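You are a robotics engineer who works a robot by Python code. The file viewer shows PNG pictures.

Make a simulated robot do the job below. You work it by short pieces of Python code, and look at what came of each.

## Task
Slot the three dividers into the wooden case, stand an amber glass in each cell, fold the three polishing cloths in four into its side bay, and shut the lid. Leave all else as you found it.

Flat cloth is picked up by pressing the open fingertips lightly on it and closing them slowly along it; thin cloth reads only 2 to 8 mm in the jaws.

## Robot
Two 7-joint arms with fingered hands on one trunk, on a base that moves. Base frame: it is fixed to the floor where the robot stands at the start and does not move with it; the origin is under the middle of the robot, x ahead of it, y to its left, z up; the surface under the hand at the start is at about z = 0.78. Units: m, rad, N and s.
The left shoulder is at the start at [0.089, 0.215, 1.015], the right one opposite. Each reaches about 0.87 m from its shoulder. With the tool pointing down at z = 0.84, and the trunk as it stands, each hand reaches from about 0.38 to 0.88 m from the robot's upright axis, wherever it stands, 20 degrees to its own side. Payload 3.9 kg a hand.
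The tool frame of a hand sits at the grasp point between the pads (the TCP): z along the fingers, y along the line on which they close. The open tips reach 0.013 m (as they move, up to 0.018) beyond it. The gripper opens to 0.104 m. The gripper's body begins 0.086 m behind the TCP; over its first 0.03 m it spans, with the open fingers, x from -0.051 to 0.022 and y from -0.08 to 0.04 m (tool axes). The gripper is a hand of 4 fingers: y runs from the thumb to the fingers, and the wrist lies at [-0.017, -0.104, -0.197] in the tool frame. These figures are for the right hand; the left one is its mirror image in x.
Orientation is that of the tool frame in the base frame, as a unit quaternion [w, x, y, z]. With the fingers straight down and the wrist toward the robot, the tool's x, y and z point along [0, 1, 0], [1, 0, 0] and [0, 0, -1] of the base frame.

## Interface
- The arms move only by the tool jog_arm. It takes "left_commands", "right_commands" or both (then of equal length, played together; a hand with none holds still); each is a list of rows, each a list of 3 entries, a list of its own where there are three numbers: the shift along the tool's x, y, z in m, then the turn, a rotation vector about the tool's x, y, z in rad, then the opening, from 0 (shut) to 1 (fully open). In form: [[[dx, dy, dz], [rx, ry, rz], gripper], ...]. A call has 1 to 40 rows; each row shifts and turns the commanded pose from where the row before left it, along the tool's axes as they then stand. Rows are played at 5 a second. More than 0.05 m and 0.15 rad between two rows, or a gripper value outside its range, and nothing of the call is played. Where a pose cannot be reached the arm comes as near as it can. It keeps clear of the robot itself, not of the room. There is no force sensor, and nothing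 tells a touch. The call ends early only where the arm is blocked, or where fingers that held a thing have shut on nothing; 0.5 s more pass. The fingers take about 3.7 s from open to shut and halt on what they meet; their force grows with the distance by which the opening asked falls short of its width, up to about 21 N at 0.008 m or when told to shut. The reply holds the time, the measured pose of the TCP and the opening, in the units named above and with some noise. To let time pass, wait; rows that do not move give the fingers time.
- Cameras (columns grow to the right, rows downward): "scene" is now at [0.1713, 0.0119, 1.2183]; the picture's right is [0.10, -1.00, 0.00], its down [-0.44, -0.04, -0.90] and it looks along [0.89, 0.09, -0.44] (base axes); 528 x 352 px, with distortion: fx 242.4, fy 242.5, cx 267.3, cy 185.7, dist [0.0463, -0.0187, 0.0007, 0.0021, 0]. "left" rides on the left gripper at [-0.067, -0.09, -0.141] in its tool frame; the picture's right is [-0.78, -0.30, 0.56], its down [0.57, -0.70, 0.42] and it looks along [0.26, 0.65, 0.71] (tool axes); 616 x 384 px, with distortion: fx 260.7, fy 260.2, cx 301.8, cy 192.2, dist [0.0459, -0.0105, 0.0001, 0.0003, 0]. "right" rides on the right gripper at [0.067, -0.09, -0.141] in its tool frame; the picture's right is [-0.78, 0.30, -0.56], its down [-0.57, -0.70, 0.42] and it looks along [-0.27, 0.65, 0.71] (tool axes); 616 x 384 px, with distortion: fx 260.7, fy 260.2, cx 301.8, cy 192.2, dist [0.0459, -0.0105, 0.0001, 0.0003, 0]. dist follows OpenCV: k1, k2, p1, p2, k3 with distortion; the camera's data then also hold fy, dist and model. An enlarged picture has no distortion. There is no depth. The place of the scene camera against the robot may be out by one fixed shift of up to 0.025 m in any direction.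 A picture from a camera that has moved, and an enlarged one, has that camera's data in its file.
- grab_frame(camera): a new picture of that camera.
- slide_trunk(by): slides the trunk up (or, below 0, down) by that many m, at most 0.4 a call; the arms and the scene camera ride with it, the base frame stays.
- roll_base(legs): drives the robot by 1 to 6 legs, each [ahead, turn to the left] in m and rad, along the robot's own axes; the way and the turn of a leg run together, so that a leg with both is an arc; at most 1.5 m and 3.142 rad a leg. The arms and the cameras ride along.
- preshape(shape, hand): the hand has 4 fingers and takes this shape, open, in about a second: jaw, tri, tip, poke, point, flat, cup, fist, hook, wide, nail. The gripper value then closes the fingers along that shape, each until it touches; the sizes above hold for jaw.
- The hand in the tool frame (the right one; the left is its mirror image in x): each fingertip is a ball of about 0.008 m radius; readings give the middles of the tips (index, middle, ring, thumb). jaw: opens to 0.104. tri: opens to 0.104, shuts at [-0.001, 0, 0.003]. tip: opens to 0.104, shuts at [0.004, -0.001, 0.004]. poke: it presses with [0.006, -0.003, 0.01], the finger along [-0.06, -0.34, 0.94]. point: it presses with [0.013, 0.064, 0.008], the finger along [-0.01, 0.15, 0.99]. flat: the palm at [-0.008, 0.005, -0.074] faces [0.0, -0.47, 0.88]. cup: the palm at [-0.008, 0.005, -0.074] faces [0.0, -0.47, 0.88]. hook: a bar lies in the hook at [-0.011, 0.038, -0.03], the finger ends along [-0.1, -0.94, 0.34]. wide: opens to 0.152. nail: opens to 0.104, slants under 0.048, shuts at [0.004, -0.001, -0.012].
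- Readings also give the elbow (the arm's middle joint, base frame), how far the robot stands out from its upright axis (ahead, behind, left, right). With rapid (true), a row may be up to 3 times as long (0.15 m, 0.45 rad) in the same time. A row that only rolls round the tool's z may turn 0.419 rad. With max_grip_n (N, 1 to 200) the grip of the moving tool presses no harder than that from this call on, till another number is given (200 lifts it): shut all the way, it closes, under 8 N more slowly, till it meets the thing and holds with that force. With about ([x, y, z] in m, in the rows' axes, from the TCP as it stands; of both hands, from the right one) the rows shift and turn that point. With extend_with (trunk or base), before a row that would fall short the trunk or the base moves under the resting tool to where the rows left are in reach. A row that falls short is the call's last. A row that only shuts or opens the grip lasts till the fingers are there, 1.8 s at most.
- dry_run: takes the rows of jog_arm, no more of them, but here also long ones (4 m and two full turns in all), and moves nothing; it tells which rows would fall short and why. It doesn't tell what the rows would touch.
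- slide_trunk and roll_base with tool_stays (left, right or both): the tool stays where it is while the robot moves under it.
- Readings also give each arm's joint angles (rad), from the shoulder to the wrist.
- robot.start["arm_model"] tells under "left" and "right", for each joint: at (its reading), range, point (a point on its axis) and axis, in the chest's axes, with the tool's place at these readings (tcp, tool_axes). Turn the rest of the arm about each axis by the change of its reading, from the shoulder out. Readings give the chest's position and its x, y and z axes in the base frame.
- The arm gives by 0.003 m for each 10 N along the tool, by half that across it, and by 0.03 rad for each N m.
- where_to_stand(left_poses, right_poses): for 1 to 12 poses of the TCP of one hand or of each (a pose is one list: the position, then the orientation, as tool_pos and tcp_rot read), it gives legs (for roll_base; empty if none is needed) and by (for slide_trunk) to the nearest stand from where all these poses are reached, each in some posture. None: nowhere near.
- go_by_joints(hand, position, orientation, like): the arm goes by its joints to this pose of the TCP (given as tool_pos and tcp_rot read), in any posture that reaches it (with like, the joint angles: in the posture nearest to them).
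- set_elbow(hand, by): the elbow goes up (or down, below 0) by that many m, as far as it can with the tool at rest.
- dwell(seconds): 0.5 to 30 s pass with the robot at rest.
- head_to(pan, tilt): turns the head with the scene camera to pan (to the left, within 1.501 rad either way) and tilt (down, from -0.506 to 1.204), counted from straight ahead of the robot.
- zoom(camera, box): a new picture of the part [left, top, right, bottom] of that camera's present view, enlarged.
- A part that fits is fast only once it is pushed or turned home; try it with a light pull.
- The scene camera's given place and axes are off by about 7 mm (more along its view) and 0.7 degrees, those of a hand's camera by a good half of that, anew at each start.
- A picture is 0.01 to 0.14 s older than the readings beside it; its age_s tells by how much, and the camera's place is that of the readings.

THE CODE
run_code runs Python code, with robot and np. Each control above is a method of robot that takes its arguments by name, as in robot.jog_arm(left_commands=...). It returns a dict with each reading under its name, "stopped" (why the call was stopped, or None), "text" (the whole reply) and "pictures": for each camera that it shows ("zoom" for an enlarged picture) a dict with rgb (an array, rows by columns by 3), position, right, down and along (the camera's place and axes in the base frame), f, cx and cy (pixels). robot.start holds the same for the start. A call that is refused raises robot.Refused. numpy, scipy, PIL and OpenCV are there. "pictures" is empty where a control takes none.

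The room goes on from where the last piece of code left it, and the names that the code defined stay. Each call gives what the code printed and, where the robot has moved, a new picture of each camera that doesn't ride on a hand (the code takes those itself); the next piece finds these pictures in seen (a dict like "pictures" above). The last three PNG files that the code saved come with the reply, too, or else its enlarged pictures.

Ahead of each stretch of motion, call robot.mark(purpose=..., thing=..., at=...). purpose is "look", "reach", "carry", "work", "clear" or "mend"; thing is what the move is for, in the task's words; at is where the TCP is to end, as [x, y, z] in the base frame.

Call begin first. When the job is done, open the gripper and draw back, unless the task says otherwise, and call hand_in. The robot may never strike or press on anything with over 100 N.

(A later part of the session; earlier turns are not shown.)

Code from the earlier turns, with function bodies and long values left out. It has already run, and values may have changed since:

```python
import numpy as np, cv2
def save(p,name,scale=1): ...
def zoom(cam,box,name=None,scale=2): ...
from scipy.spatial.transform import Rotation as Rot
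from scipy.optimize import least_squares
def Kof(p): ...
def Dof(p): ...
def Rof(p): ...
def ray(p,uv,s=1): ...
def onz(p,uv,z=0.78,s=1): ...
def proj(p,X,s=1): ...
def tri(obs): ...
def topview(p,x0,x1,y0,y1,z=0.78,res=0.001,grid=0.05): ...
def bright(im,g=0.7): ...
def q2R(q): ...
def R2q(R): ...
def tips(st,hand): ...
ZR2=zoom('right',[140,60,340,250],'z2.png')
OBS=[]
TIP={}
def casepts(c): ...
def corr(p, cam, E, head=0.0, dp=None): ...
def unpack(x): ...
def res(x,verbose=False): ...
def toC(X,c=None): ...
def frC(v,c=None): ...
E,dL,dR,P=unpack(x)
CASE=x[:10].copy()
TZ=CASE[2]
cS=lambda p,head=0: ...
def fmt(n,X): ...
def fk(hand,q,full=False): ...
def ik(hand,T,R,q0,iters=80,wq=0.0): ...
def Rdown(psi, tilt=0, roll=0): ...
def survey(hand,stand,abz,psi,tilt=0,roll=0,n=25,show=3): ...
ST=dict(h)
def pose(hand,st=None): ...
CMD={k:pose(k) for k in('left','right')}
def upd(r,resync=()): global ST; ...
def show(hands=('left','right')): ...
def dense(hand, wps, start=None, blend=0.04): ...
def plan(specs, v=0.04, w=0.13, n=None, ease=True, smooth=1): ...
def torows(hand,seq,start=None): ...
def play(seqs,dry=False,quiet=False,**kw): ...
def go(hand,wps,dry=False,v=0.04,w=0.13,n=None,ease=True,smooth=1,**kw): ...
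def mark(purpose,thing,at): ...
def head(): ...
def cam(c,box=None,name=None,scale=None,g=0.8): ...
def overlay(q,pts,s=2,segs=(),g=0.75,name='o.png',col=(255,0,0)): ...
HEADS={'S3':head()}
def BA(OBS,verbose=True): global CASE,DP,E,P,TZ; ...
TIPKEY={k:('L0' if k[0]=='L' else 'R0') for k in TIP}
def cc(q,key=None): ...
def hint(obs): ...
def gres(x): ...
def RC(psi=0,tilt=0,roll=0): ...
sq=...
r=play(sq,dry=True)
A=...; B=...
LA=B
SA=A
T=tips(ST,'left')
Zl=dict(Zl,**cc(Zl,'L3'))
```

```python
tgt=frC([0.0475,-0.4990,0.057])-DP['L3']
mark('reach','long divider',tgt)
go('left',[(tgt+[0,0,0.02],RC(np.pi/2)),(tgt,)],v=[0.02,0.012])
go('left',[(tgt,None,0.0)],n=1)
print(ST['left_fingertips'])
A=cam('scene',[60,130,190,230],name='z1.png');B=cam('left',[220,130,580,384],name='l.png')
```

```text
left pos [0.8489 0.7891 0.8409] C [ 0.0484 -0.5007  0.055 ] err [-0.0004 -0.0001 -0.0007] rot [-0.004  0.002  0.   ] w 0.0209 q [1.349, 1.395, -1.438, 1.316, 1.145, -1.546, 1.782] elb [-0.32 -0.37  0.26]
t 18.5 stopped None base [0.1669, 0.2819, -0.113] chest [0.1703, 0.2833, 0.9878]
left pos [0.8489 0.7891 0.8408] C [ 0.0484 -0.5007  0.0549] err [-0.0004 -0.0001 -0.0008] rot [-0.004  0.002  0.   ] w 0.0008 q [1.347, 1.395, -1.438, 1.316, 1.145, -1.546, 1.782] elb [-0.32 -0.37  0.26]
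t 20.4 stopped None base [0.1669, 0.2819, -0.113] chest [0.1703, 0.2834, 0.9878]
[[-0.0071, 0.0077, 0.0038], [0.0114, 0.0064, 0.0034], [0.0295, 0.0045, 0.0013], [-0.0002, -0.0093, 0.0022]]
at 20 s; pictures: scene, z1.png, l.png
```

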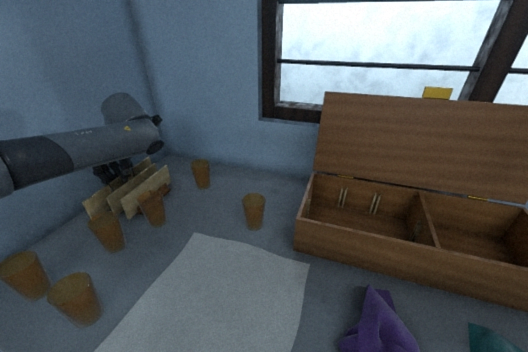

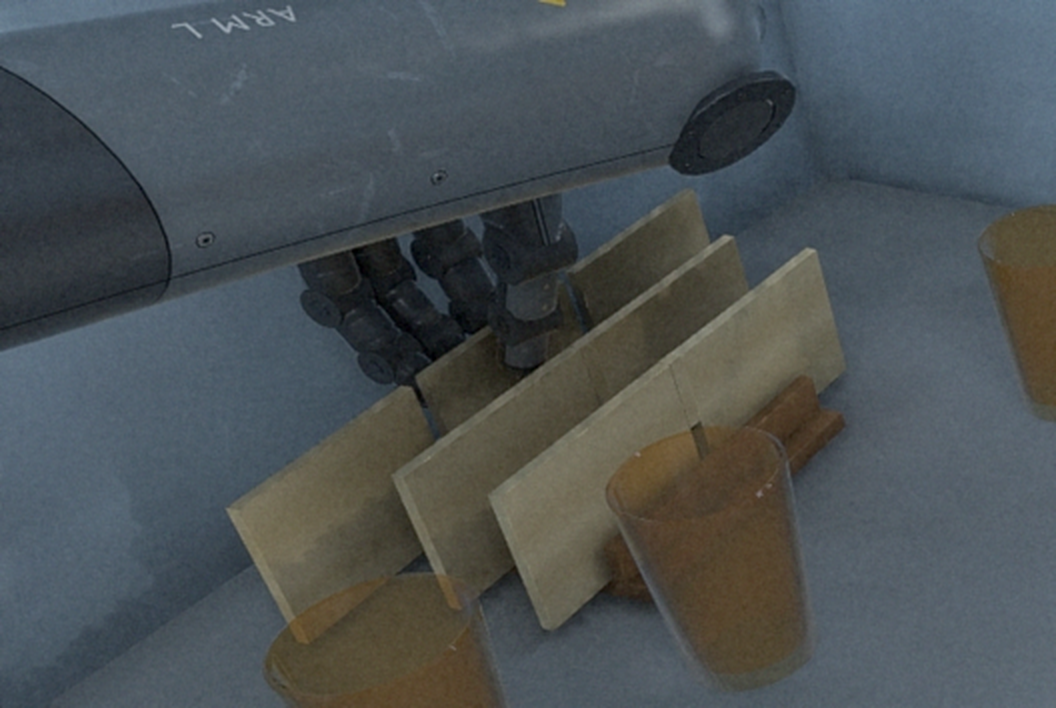

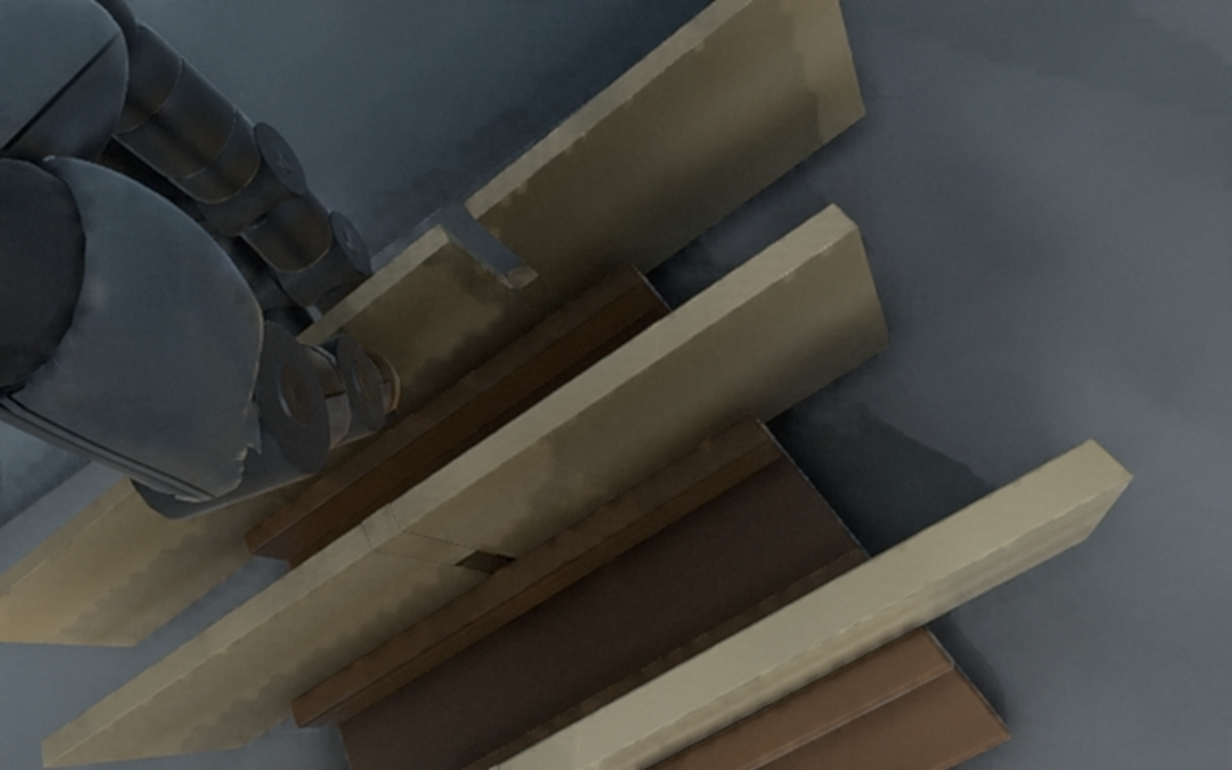

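```python
mark('carry','long divider',frC([0.0964,0.127,0.17]))
go('left',[(tgt+[0,0,0.03],),(tgt+[0,0,0.10],)],v=[0.01,0.025])
print(ST['left_fingertips'])
A=cam('scene',[40,100,200,230],name='z1.png');B=cam('left',name='l.png')
```

```text
left pos [0.8486 0.7891 0.9416] C [ 0.0481 -0.5007  0.1557] err [-0.0007 -0.0001 -0.    ] rot [-0.004  0.002  0.   ] w 0.0004 q [1.487, 1.381, -1.36, 1.218, 1.134, -1.707, 1.628] elb [-0.31 -0.36  0.28]
t 22.3 stopped None base [0.1669, 0.2819, -0.113] chest [0.1703, 0.2832, 0.9878]
[[-0.0071, 0.0077, 0.0038], [0.0114, 0.0064, 0.0034], [0.0293, 0.0033, 0.0005], [-0.0003, -0.0089, 0.0021]]
at 22 s; pictures: scene, z1.png, l.png
```

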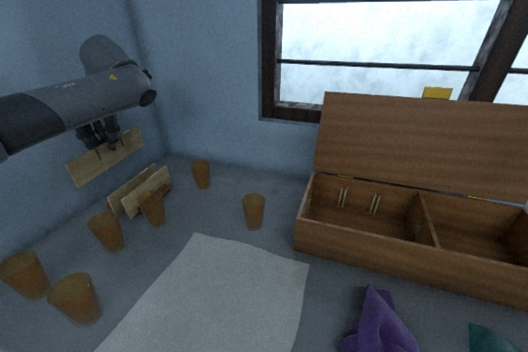

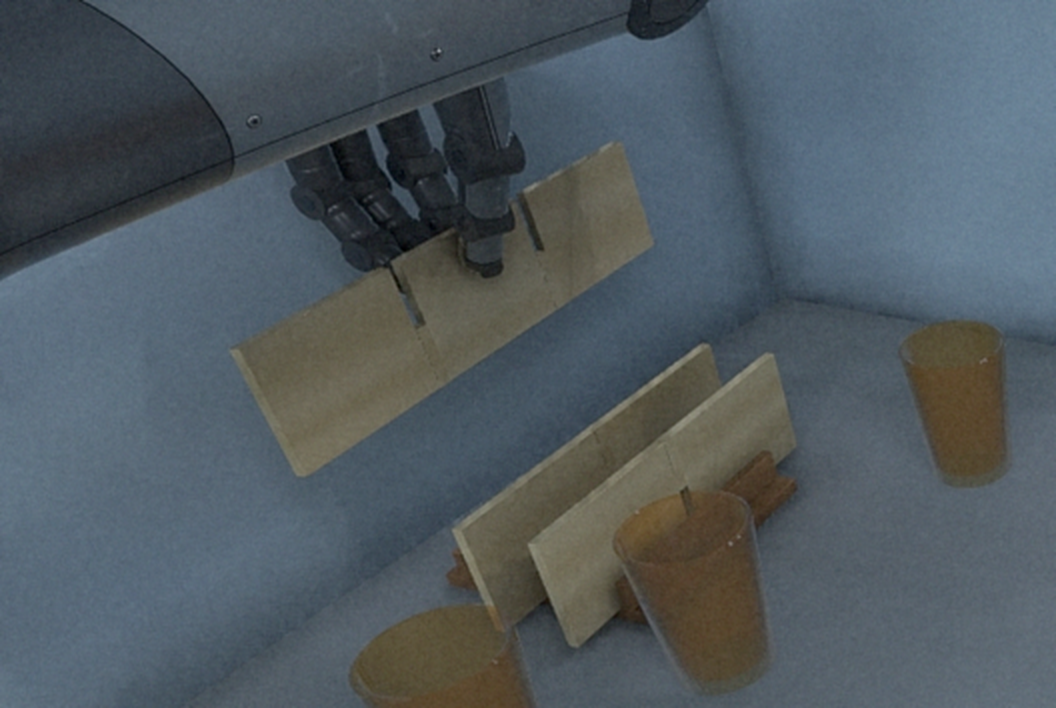

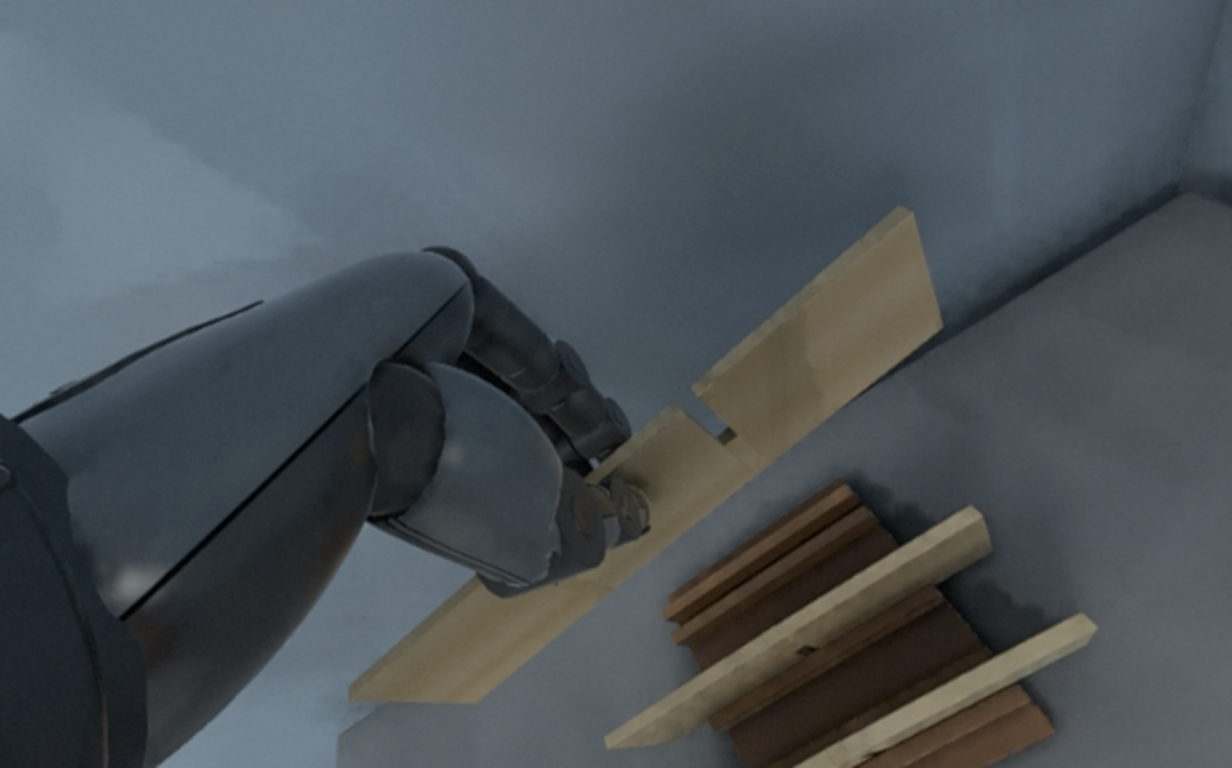

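```python
def platefit(obs,L,H=0.061,Tk=0.004,x0=None,fitdim=False,hand='left'):
    # obs: (pic, scale, {(su,sv,sw):uv}); su -1/+1 along tool x, sv -1/+1 along tool y, sw 0 top / 1 bottom
    def rs(x):
        Rp=Rot.from_rotvec(x[3:6]).as_matrix();r=[]
        L_,H_=(x[6],x[7]) if fitdim else (L,H)
        for q,s,o in obs:
            p_,R_=pose(hand,q['st']);d=x[8:11] if q['cam']!=hand else 0
            X=np.array([[k[0]*L_/2,k[1]*Tk/2,k[2]*H_] for k in o])@Rp.T+x[:3]
            r+=list(((proj(q,X@R_.T+p_+d,s)-np.array(list(o.values())))/1.5).ravel())
        return np.r_[r,x[8:11]/0.002,(x[6]-L)/0.002,(x[7]-H)/0.002]
    so=least_squares(rs,np.r_[x0 if x0 is not None else [0,0,-0.01,0,0,0],L,H,0,0,0],x_scale=0.01,loss='soft_l1',f_scale=2)
    print('plate',so.x,'res',np.round(so.fun*1.5,1));return so.x[:3],Rot.from_rotvec(so.x[3:6]).as_matrix(),so.x[8:11]
oL=(B,2,{(-1,1,0):(899,206),(-1,-1,0):(912,211),(-1,-1,1):(943,326),(1,-1,0):(350,701),(1,1,0):(349,687),(1,-1,1):(477,704)})
oS=(A,2,{(1,1,0):(230,349),(1,-1,0):(240,353),(1,-1,1):(304,477),(1,1,1):(296,474),(-1,-1,0):(621,143),(-1,-1,1):(654,245)})
platefit([oL],0.2355);pt,Rp,dd=platefit([oL,oS],0.2355,fitdim=True)
```

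```text
plate [-0.0001 -0.0002 -0.009   0.0414  0.0028 -0.1298  0.2355  0.061   0.      0.      0.    ] res [ 0.8 -0.7 -0.5 -0.4 -0.8  1.9 -0.9 -1.  -0.2  1.2  2.4 -0.6  0.   0.   0.   0.   0. ]
plate [ 0.0005  0.0004 -0.0077  0.0425  0.0028 -0.1271  0.2375  0.0589  0.0003 -0.001   0.0016] res [ 2.   0.7  0.5  1.  -0.8 -0.7 -0.7 -1.5  0.   0.8 -2.  -1.   0.   1.3 -1.4 -2.   2.3 -0.2  2.1  2.  -2.2 -0.5 -1.7 -0.5  0.2 -0.7  1.2  1.5 -1.5]
at 22 s; pictures: none, as the robot has not moved
```

```python
YAW=CASE[3]
pt=np.array([0.0002,0.0001,-0.0085]);Rp=Rot.from_rotvec([0.042,0.0028,-0.128]).as_matrix()
def toolfor(abz,psi,pt,Rp,d=np.zeros(3)):
    Rt=RC(psi)@Rp.T;return frC(abz)-Rt@pt-d,Rt
p1,R1_=toolfor([0.0964,0.1268,0.162],0,pt,Rp)
wp=[(frC([0.06,-0.33,0.19]),RC(1.15)),(frC([0.085,-0.02,0.19]),RC(0.2)),(p1,R1_)]
r=go('left',wp,dry=True)
if 'every row' in r['text']:
    mark('carry','long divider',p1)
    go('left',wp,v=0.045)
    A=cam('scene',[270,110,470,270],name='z1.png');B=cam('left',name='l.png');C_=cam('right',[0,0,300,200],name='r.png')
```

```text
dry 18 every row is in reach
left fingertips at the last pose, as now bent (base frame): [[0.813, 0.152, 0.935], [0.816, 0.169, 0.936], [0.818, 0.189, 0.939], [0.799, 0.162, 0.937]]
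left pos [0.8078 0.1601 0.9387] C [0.0972 0.1277 0.1528] err [ 0.0005 -0.0008 -0.0007] rot [ 0.002 -0.     0.   ] w 0.0 q [1.682, 0.696, -1.276, 1.62, 1.161, -1.326, 1.187] elb [-0.19 -0.2   0.29]
t 26.1 stopped None base [0.1669, 0.2819, -0.113] chest [0.1704, 0.2829, 0.9882]
at 26 s; pictures: scene, z1.png, l.png, r.png
```

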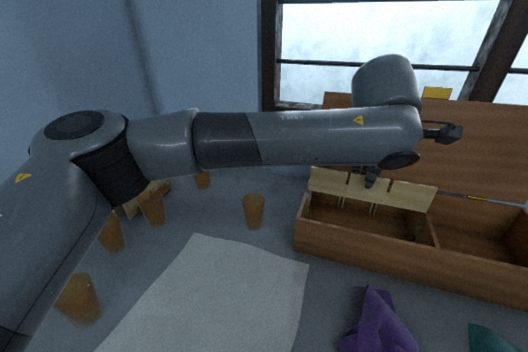

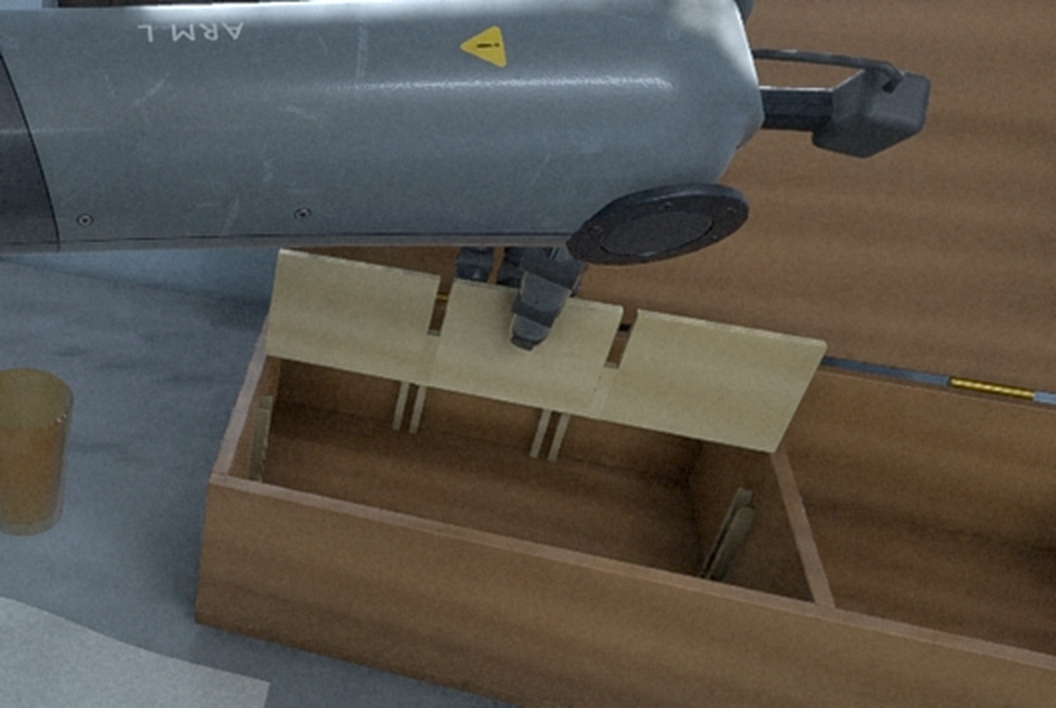

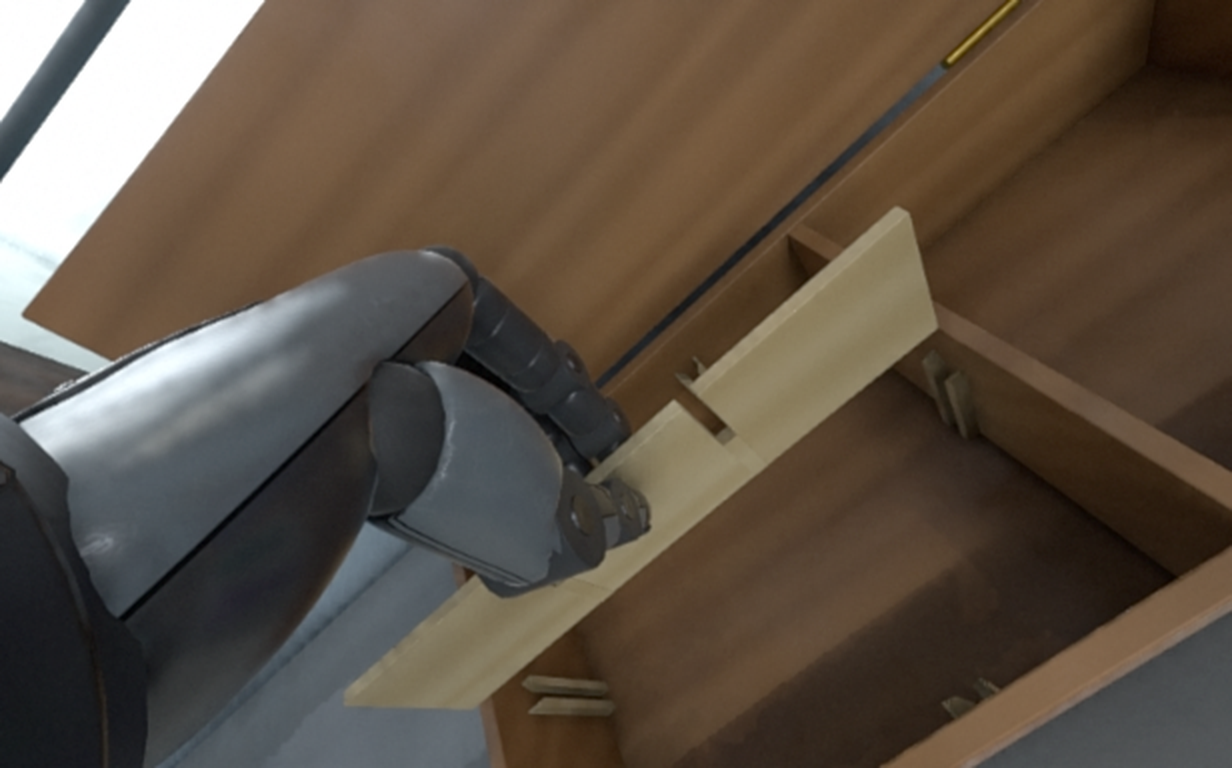

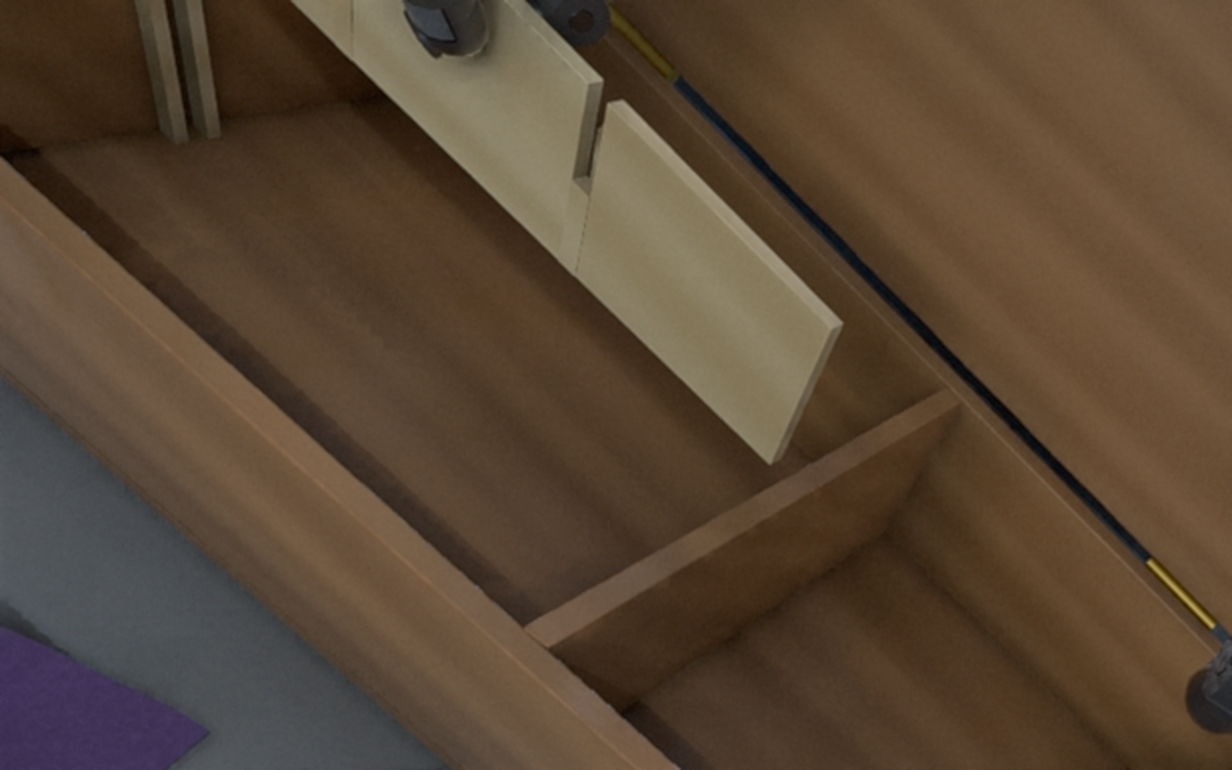

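```python
def model():
    M=dict(P);D_=CASE[5]
    M['gLf']=frC([D_/2-0.005,0.0126,0.007]);M['gLb']=frC([D_/2+0.005,0.0126,0.007])
    M['gRf']=frC([D_/2-0.005,0.2411,0.007]);M['gRb']=frC([D_/2+0.005,0.2411,0.007])
    M['gRft']=frC([D_/2-0.0065,0.2411,0.072]);M['gRbt']=frC([D_/2+0.0065,0.2411,0.072])
    M['gLft']=frC([D_/2-0.0065,0.0126,0.072]);M['gLbt']=frC([D_/2+0.0065,0.0126,0.072])
    return M
def refit(q,o,s=2,sp=0.003,sr=0.004):
    M=model();X=np.array([M[n] for n in o]);U=np.array(list(o.values()))
    def mk(x):
        w=dict(q);w['position']=q['position']+x[:3];w['right'],w['down'],w['along']=(Rof(q)@Rot.from_rotvec(x[3:]).as_matrix()).T;return w
    so=least_squares(lambda x:np.r_[((proj(mk(x),X,s)-U)/1.5).ravel(),x[:3]/sp,x[3:]/sr],np.zeros(6),x_scale=0.01,loss='soft_l1',f_scale=2)
    print(q['cam'],'refit',so.x,np.round(so.fun[:-6]*1.5,1));return mk(so.x)
def plateC(obs,L,psi,c0,H=0.060,Tk=0.004):
    def pts(x,ks):
        Rw=RC(psi)@Rot.from_rotvec(x[3:6]).as_matrix()
        return np.array([[k[0]*x[6]/2,k[1]*Tk/2,k[2]*x[7]] for k in ks])@Rw.T+x[:3]
    def rs(x):
        r=[]
        for q,s,o in obs: r+=list(((proj(q,pts(x,list(o)),s)-np.array(list(o.values())))/1.5).ravel())
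        return np.r_[r,(x[6]-L)/0.001,(x[7]-H)/0.001]
    so=least_squares(rs,np.r_[frC(c0),0,0,0,L,H],x_scale=0.01,loss='soft_l1',f_scale=2);x=so.x
    print('top centre',toC(x[:3]),'rot',x[3:6],'dims',x[6:],'res',np.round(so.fun*1.5,1))
    print('corners',toC(pts(x,[(1,0,1),(-1,0,1),(1,0,0),(-1,0,0)])))
    return x[:3],RC(psi)@Rot.from_rotvec(x[3:6]).as_matrix()
A2=refit(A,dict(FLT=(210,483),iFLT=(228,475),FLB=(195,622),PFL=(815,602),PFR=(835,606),h2a=(951,381),h2b=(1034,394),wc=(269,682),gAlb=(397,429),gArb=(413,432),gBlb=(535,456),gBrb=(551,459)))
B2=refit(B,dict(PBL=(786,232),h2a=(944,67),flBR=(1148,65),lidTL=(22,315),gLb=(608,692),gLf=(614,711),gRf=(964,436),gRft=(945,379),gRbt=(921,361),gLft=(528,713),gLbt=(523,685)))
C2=refit(C_,dict(PFL=(522,628),PFR=(548,647),PBL=(945,389),PBR=(961,401),h1b=(675,77),h2a=(1149,561),h2b=(1216,627),pc=(210,732),gLf=(180,141),gLb=(212,137)))
pc_,Rc_=plateC([(A2,2,{(1,-1,0):(278,253),(1,-1,1):(266,356),(-1,-1,0):(826,345),(-1,-1,1):(773,452)}),
 (B2,2,{(-1,1,0):(897,207),(-1,-1,0):(909,212),(-1,-1,1):(939,326),(1,-1,0):(346,706),(1,1,0):(345,692),(1,-1,1):(475,709)}),
 (C2,2,{(-1,-1,0):(832,328),(-1,1,0):(843,322),(-1,-1,1):(771,463),(-1,1,1):(782,457)})],0.2365,0,[0.0964,0.1268,0.162])
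```

```text
scene refit [-0.0001 -0.0006  0.0004  0.0003 -0.0009  0.0008] [-1.2 -0.9  0.8  0.1  0.8 -0.4 -0.7 -0.1  0.7  0.5 -0.7  0.1  0.7  0.1  0.8  0.8 -1.5 -0.5  0.1  0.  -1.1 -0.1  0.9  0.3]
left refit [-0.0046 -0.0036 -0.0018  0.0056 -0.01    0.0049] [-1.4  4.1 -0.  -1.5 -1.2  2.3 -2.   2.1 -4.  -0.7 -3.2 -0.8  3.1  4.   4.5 -0.1  0.5 -1.3  3.  -2.7  0.7 -3.5]
right refit [-0.0022  0.0015  0.0009 -0.0003 -0.0076  0.0009] [ 2.  -1.  -0.6  1.2  2.2 -1.9  1.1  1.2 -2.4  0.5 -0.2  0.1 -1.7 -0.1 -1.5  0.   0.3  0.4  0.4 -0.8]
top centre [0.0943 0.1267 0.1623] rot [-0.0034  0.0001 -0.0014] dims [0.2359 0.059 ] res [ 1.1  3.8  0.9  0.4  3.1  0.3  5.5 -0.8 -3.5 -0.5 -3.9 -0.2 -0.6  0.1 -1.6 -0.7 -0.7  1.4 -2.  -1.2 -1.8 -0.2 -2.5  1.1  1.   2.6 -0.5  3.4 -0.9 -1.5]
corners [[0.0944 0.0087 0.1033]
 [0.0947 0.2447 0.1033]
 [0.0942 0.0088 0.1623]
 [0.0945 0.2447 0.1623]]
at 26 s; pictures: none, as the robot has not moved
```

```python
pc2,Rc2=plateC([(A2,2,{(1,-1,0):(278,253),(1,-1,1):(266,356),(-1,-1,0):(826,345),(-1,-1,1):(773,452)}),
 (C2,2,{(-1,-1,0):(832,328),(-1,1,0):(843,322),(-1,-1,1):(771,463),(-1,1,1):(782,457)})],0.2355,0,[0.0964,0.1268,0.162])
def like(q,ref_raw,ref_fit):
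    w=dict(q)
    for k in('position','right','down','along'): w[k]=ref_fit[k]
    return w
Z_1=like(cam('scene',[290,175,350,225]),A,A2);Z_2=like(cam('scene',[400,195,460,250]),A,A2)
sg=[(frC([0.0076,b,CASE[6]]),frC([0.185,b,CASE[6]])) for b in(0.0076,0.2461)]
overlay(Z_1,[frC([0.0944,0.0087,0.1033]),frC([0.0944,0.0076,0.0931])],segs=sg,name='o1.png');overlay(Z_2,[frC([0.0944,0.2447,0.1033]),frC([0.0944,0.2461,0.0931])],segs=sg,name='o2.png')
```

```text
top centre [0.094  0.1265 0.1633] rot [-0.0096  0.0168 -0.0191] dims [0.2355 0.0599] res [ 1.1  0.9 -1.2 -0.9  0.1 -0.2 -0.4 -1.   0.4 -0.8 -0.6  0.3  0.9  0.3 -0.9  1.  -0.1 -0.1]
corners [[0.0923 0.0078 0.1053]
 [0.0968 0.2432 0.1014]
 [0.0917 0.0088 0.1652]
 [0.0963 0.2442 0.1613]]
at 26 s; pictures: o1.png, o2.png
```

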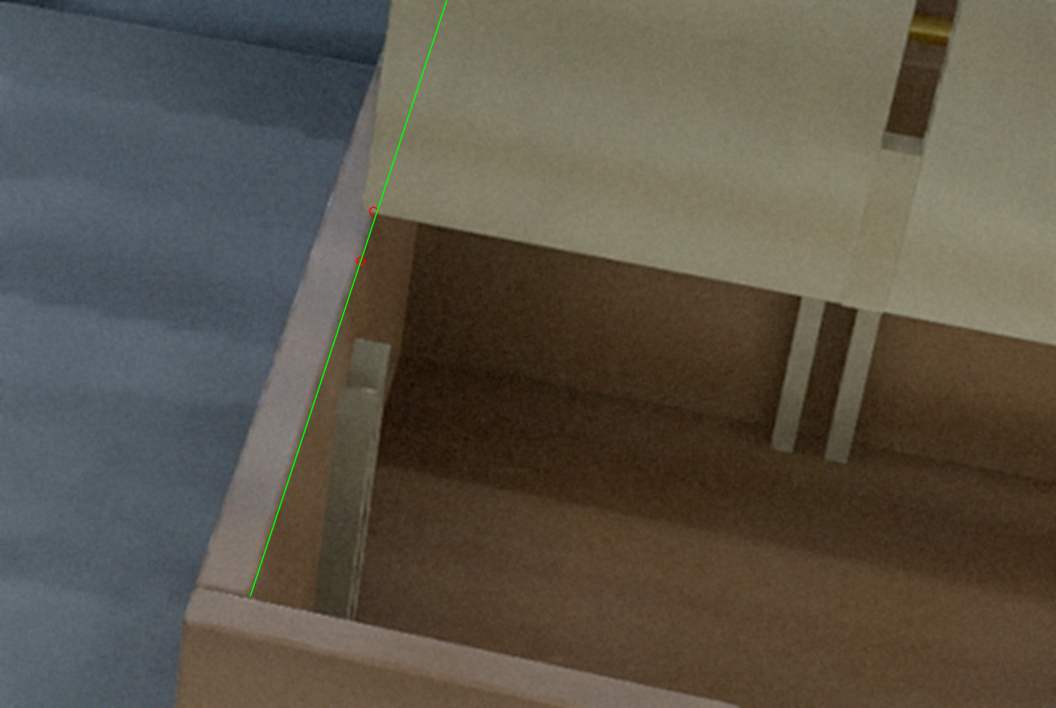

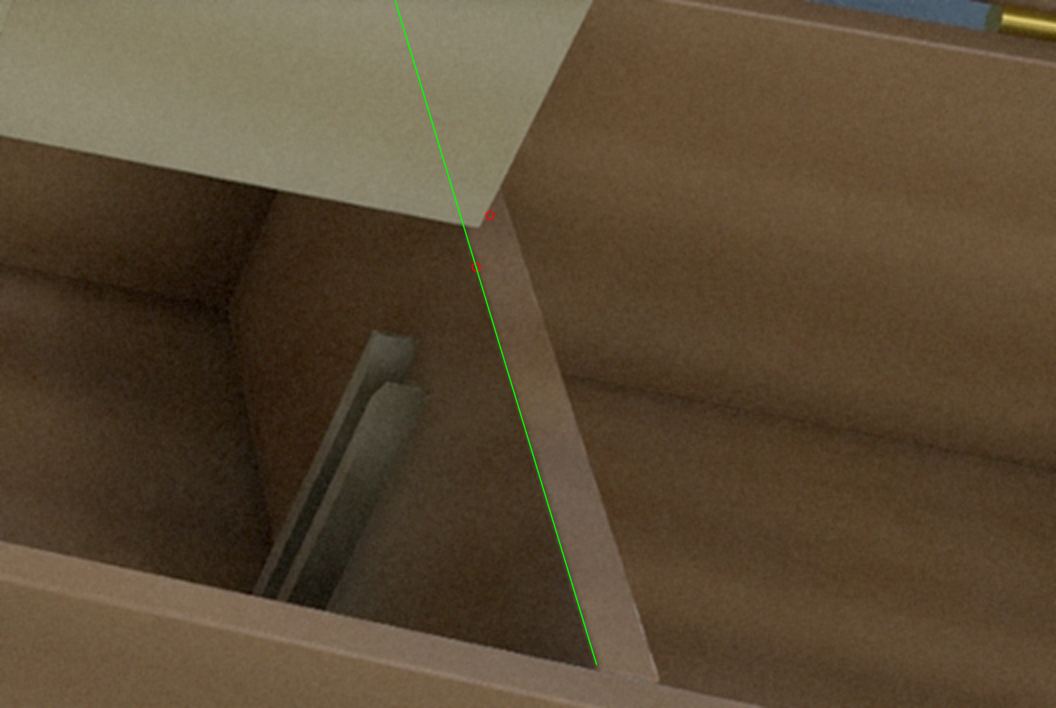

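```python
def vC(v): return frC(v)-frC([0,0,0])
p0=CMD['left'][0]+vC([0.002,0.0012,0])
go('left',[(p0+[0,0,-0.004],),(p0+[0,0,-0.025],)],v=[0.003,0.006])
A=like(cam('scene',[280,150,460,270],name='z1.png'),A,A2);B=cam('left',name='l.png');C_=cam('right',[0,0,300,200],name='r.png')
```

```text
left pos [0.8096 0.1591 0.9136] C [0.0991 0.1285 0.1277] err [ 0.0005 -0.0003 -0.0008] rot [ 0.    -0.004 -0.003] w 0.0 q [1.644, 0.689, -1.297, 1.634, 1.114, -1.299, 1.213] elb [-0.19 -0.2   0.28]
t 27.9 stopped None base [0.1669, 0.2819, -0.113] chest [0.1703, 0.2831, 0.9882]
at 28 s; pictures: scene, z1.png, l.png, r.png
```

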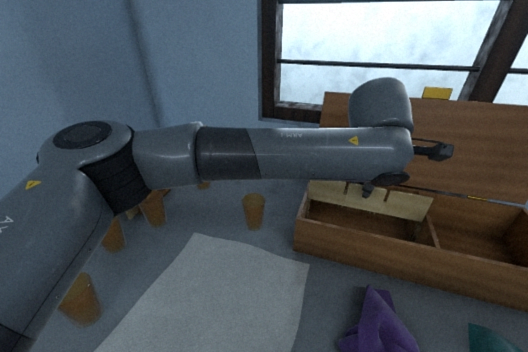

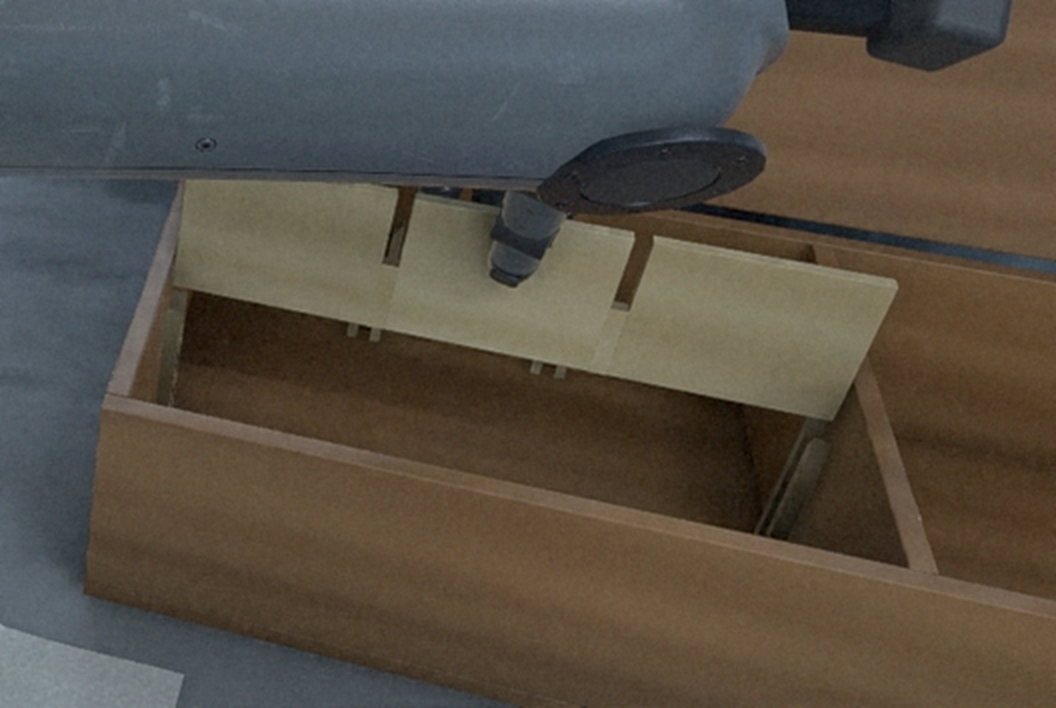

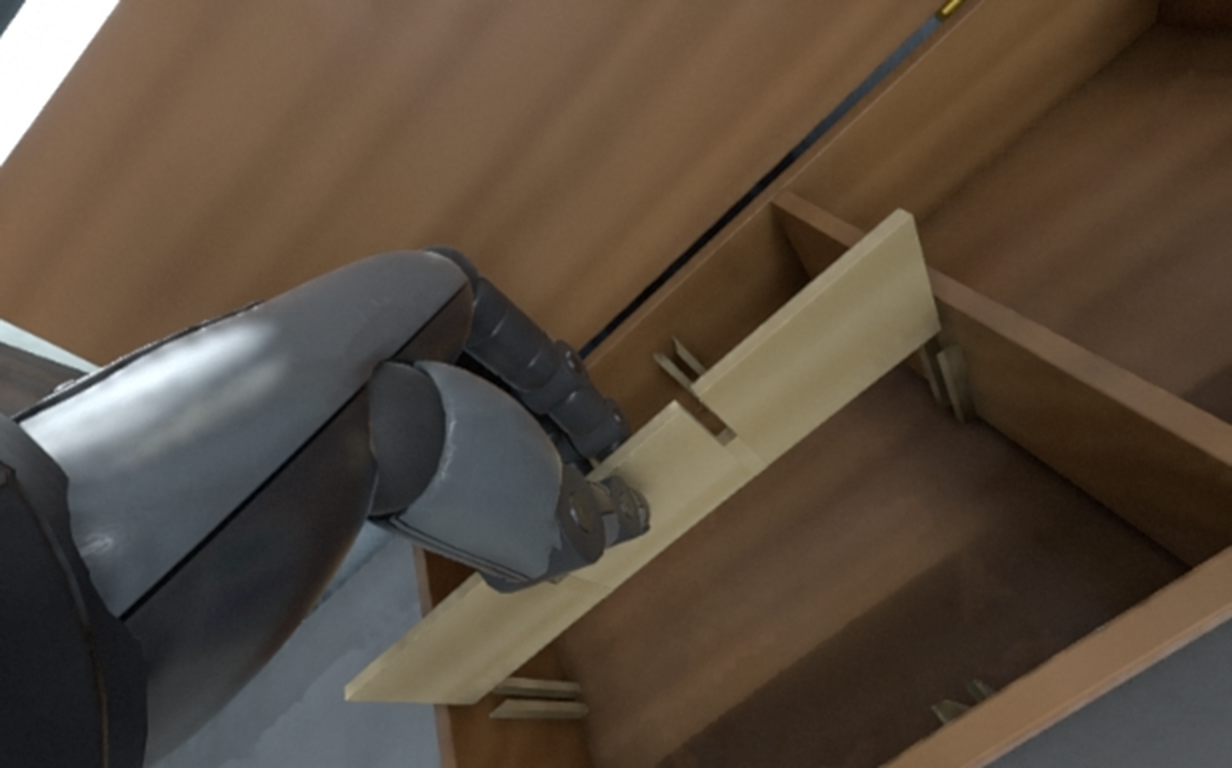

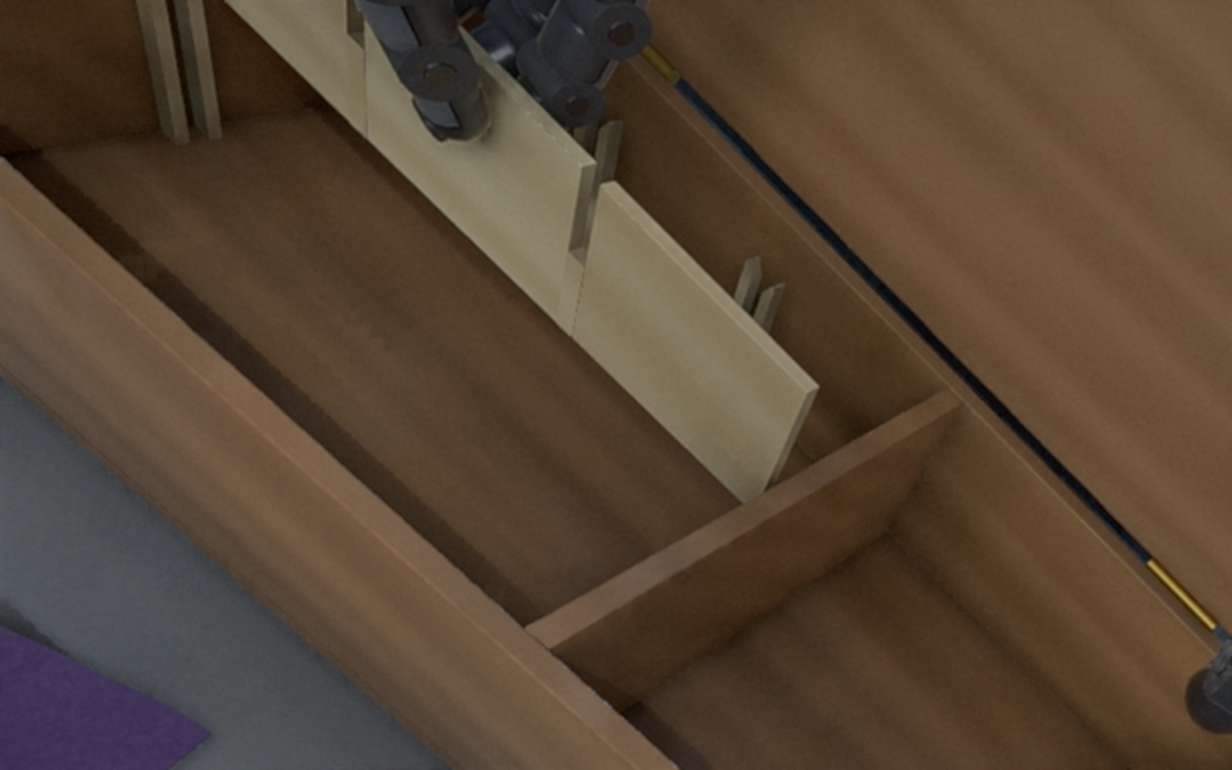

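```python
mark('carry','long divider',CMD['left'][0]+[0,0,-0.071])
go('left',[(CMD['left'][0]+[0,0,-0.035],)],v=0.007)
B=cam('left',name='l.png');C_=cam('right',[0,0,300,200],name='r.png')
```

```text
left pos [0.8088 0.1592 0.8784] C [0.0983 0.1285 0.0925] err [-0.0003 -0.0002 -0.001 ] rot [ 0.    -0.004 -0.003] w 0.0 q [1.599, 0.686, -1.344, 1.658, 1.056, -1.253, 1.258] elb [-0.19 -0.2   0.26]
t 29.6 stopped None base [0.1669, 0.2819, -0.113] chest [0.1703, 0.2831, 0.9889]
at 30 s; pictures: scene, l.png, r.png
```

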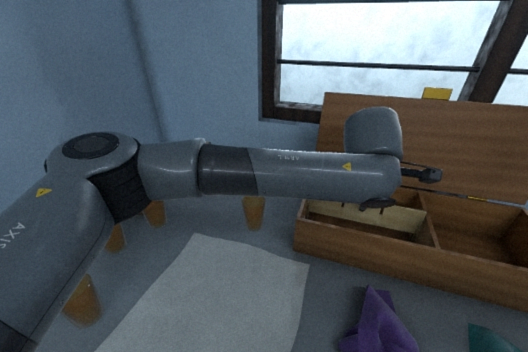

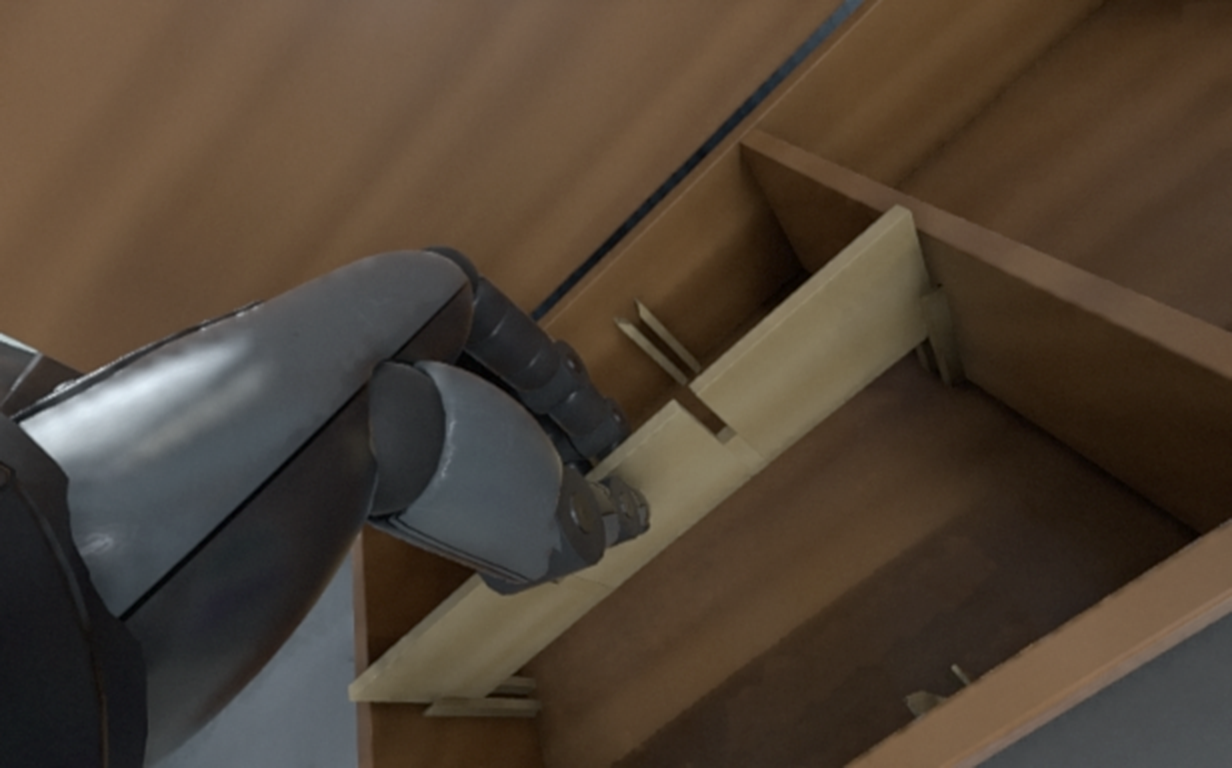

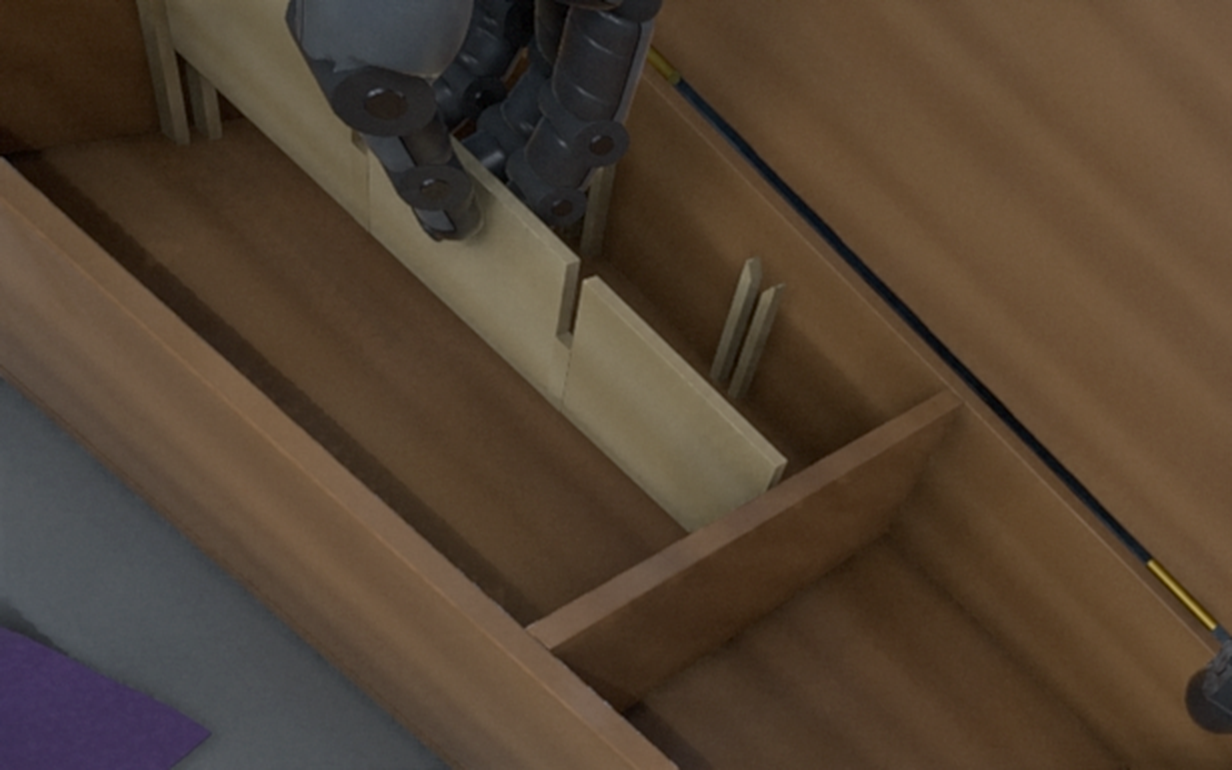

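```python
go('left',[(CMD['left'][0]+[0,0,-0.037],)],v=0.008)
B=cam('left',name='l.png');C_=cam('right',[0,0,300,200],name='r.png')
```

```text
left pos [0.8091 0.1594 0.842 ] C [0.0986 0.1282 0.0561] err [-0.      0.     -0.0004] rot [ 0.    -0.004 -0.004] w 0.0 q [1.541, 0.674, -1.375, 1.665, 0.983, -1.218, 1.295] elb [-0.19 -0.21  0.24]
t 31.3 stopped None base [0.1669, 0.2819, -0.113] chest [0.1703, 0.283, 0.9889]
at 31 s; pictures: scene, l.png, r.png
```

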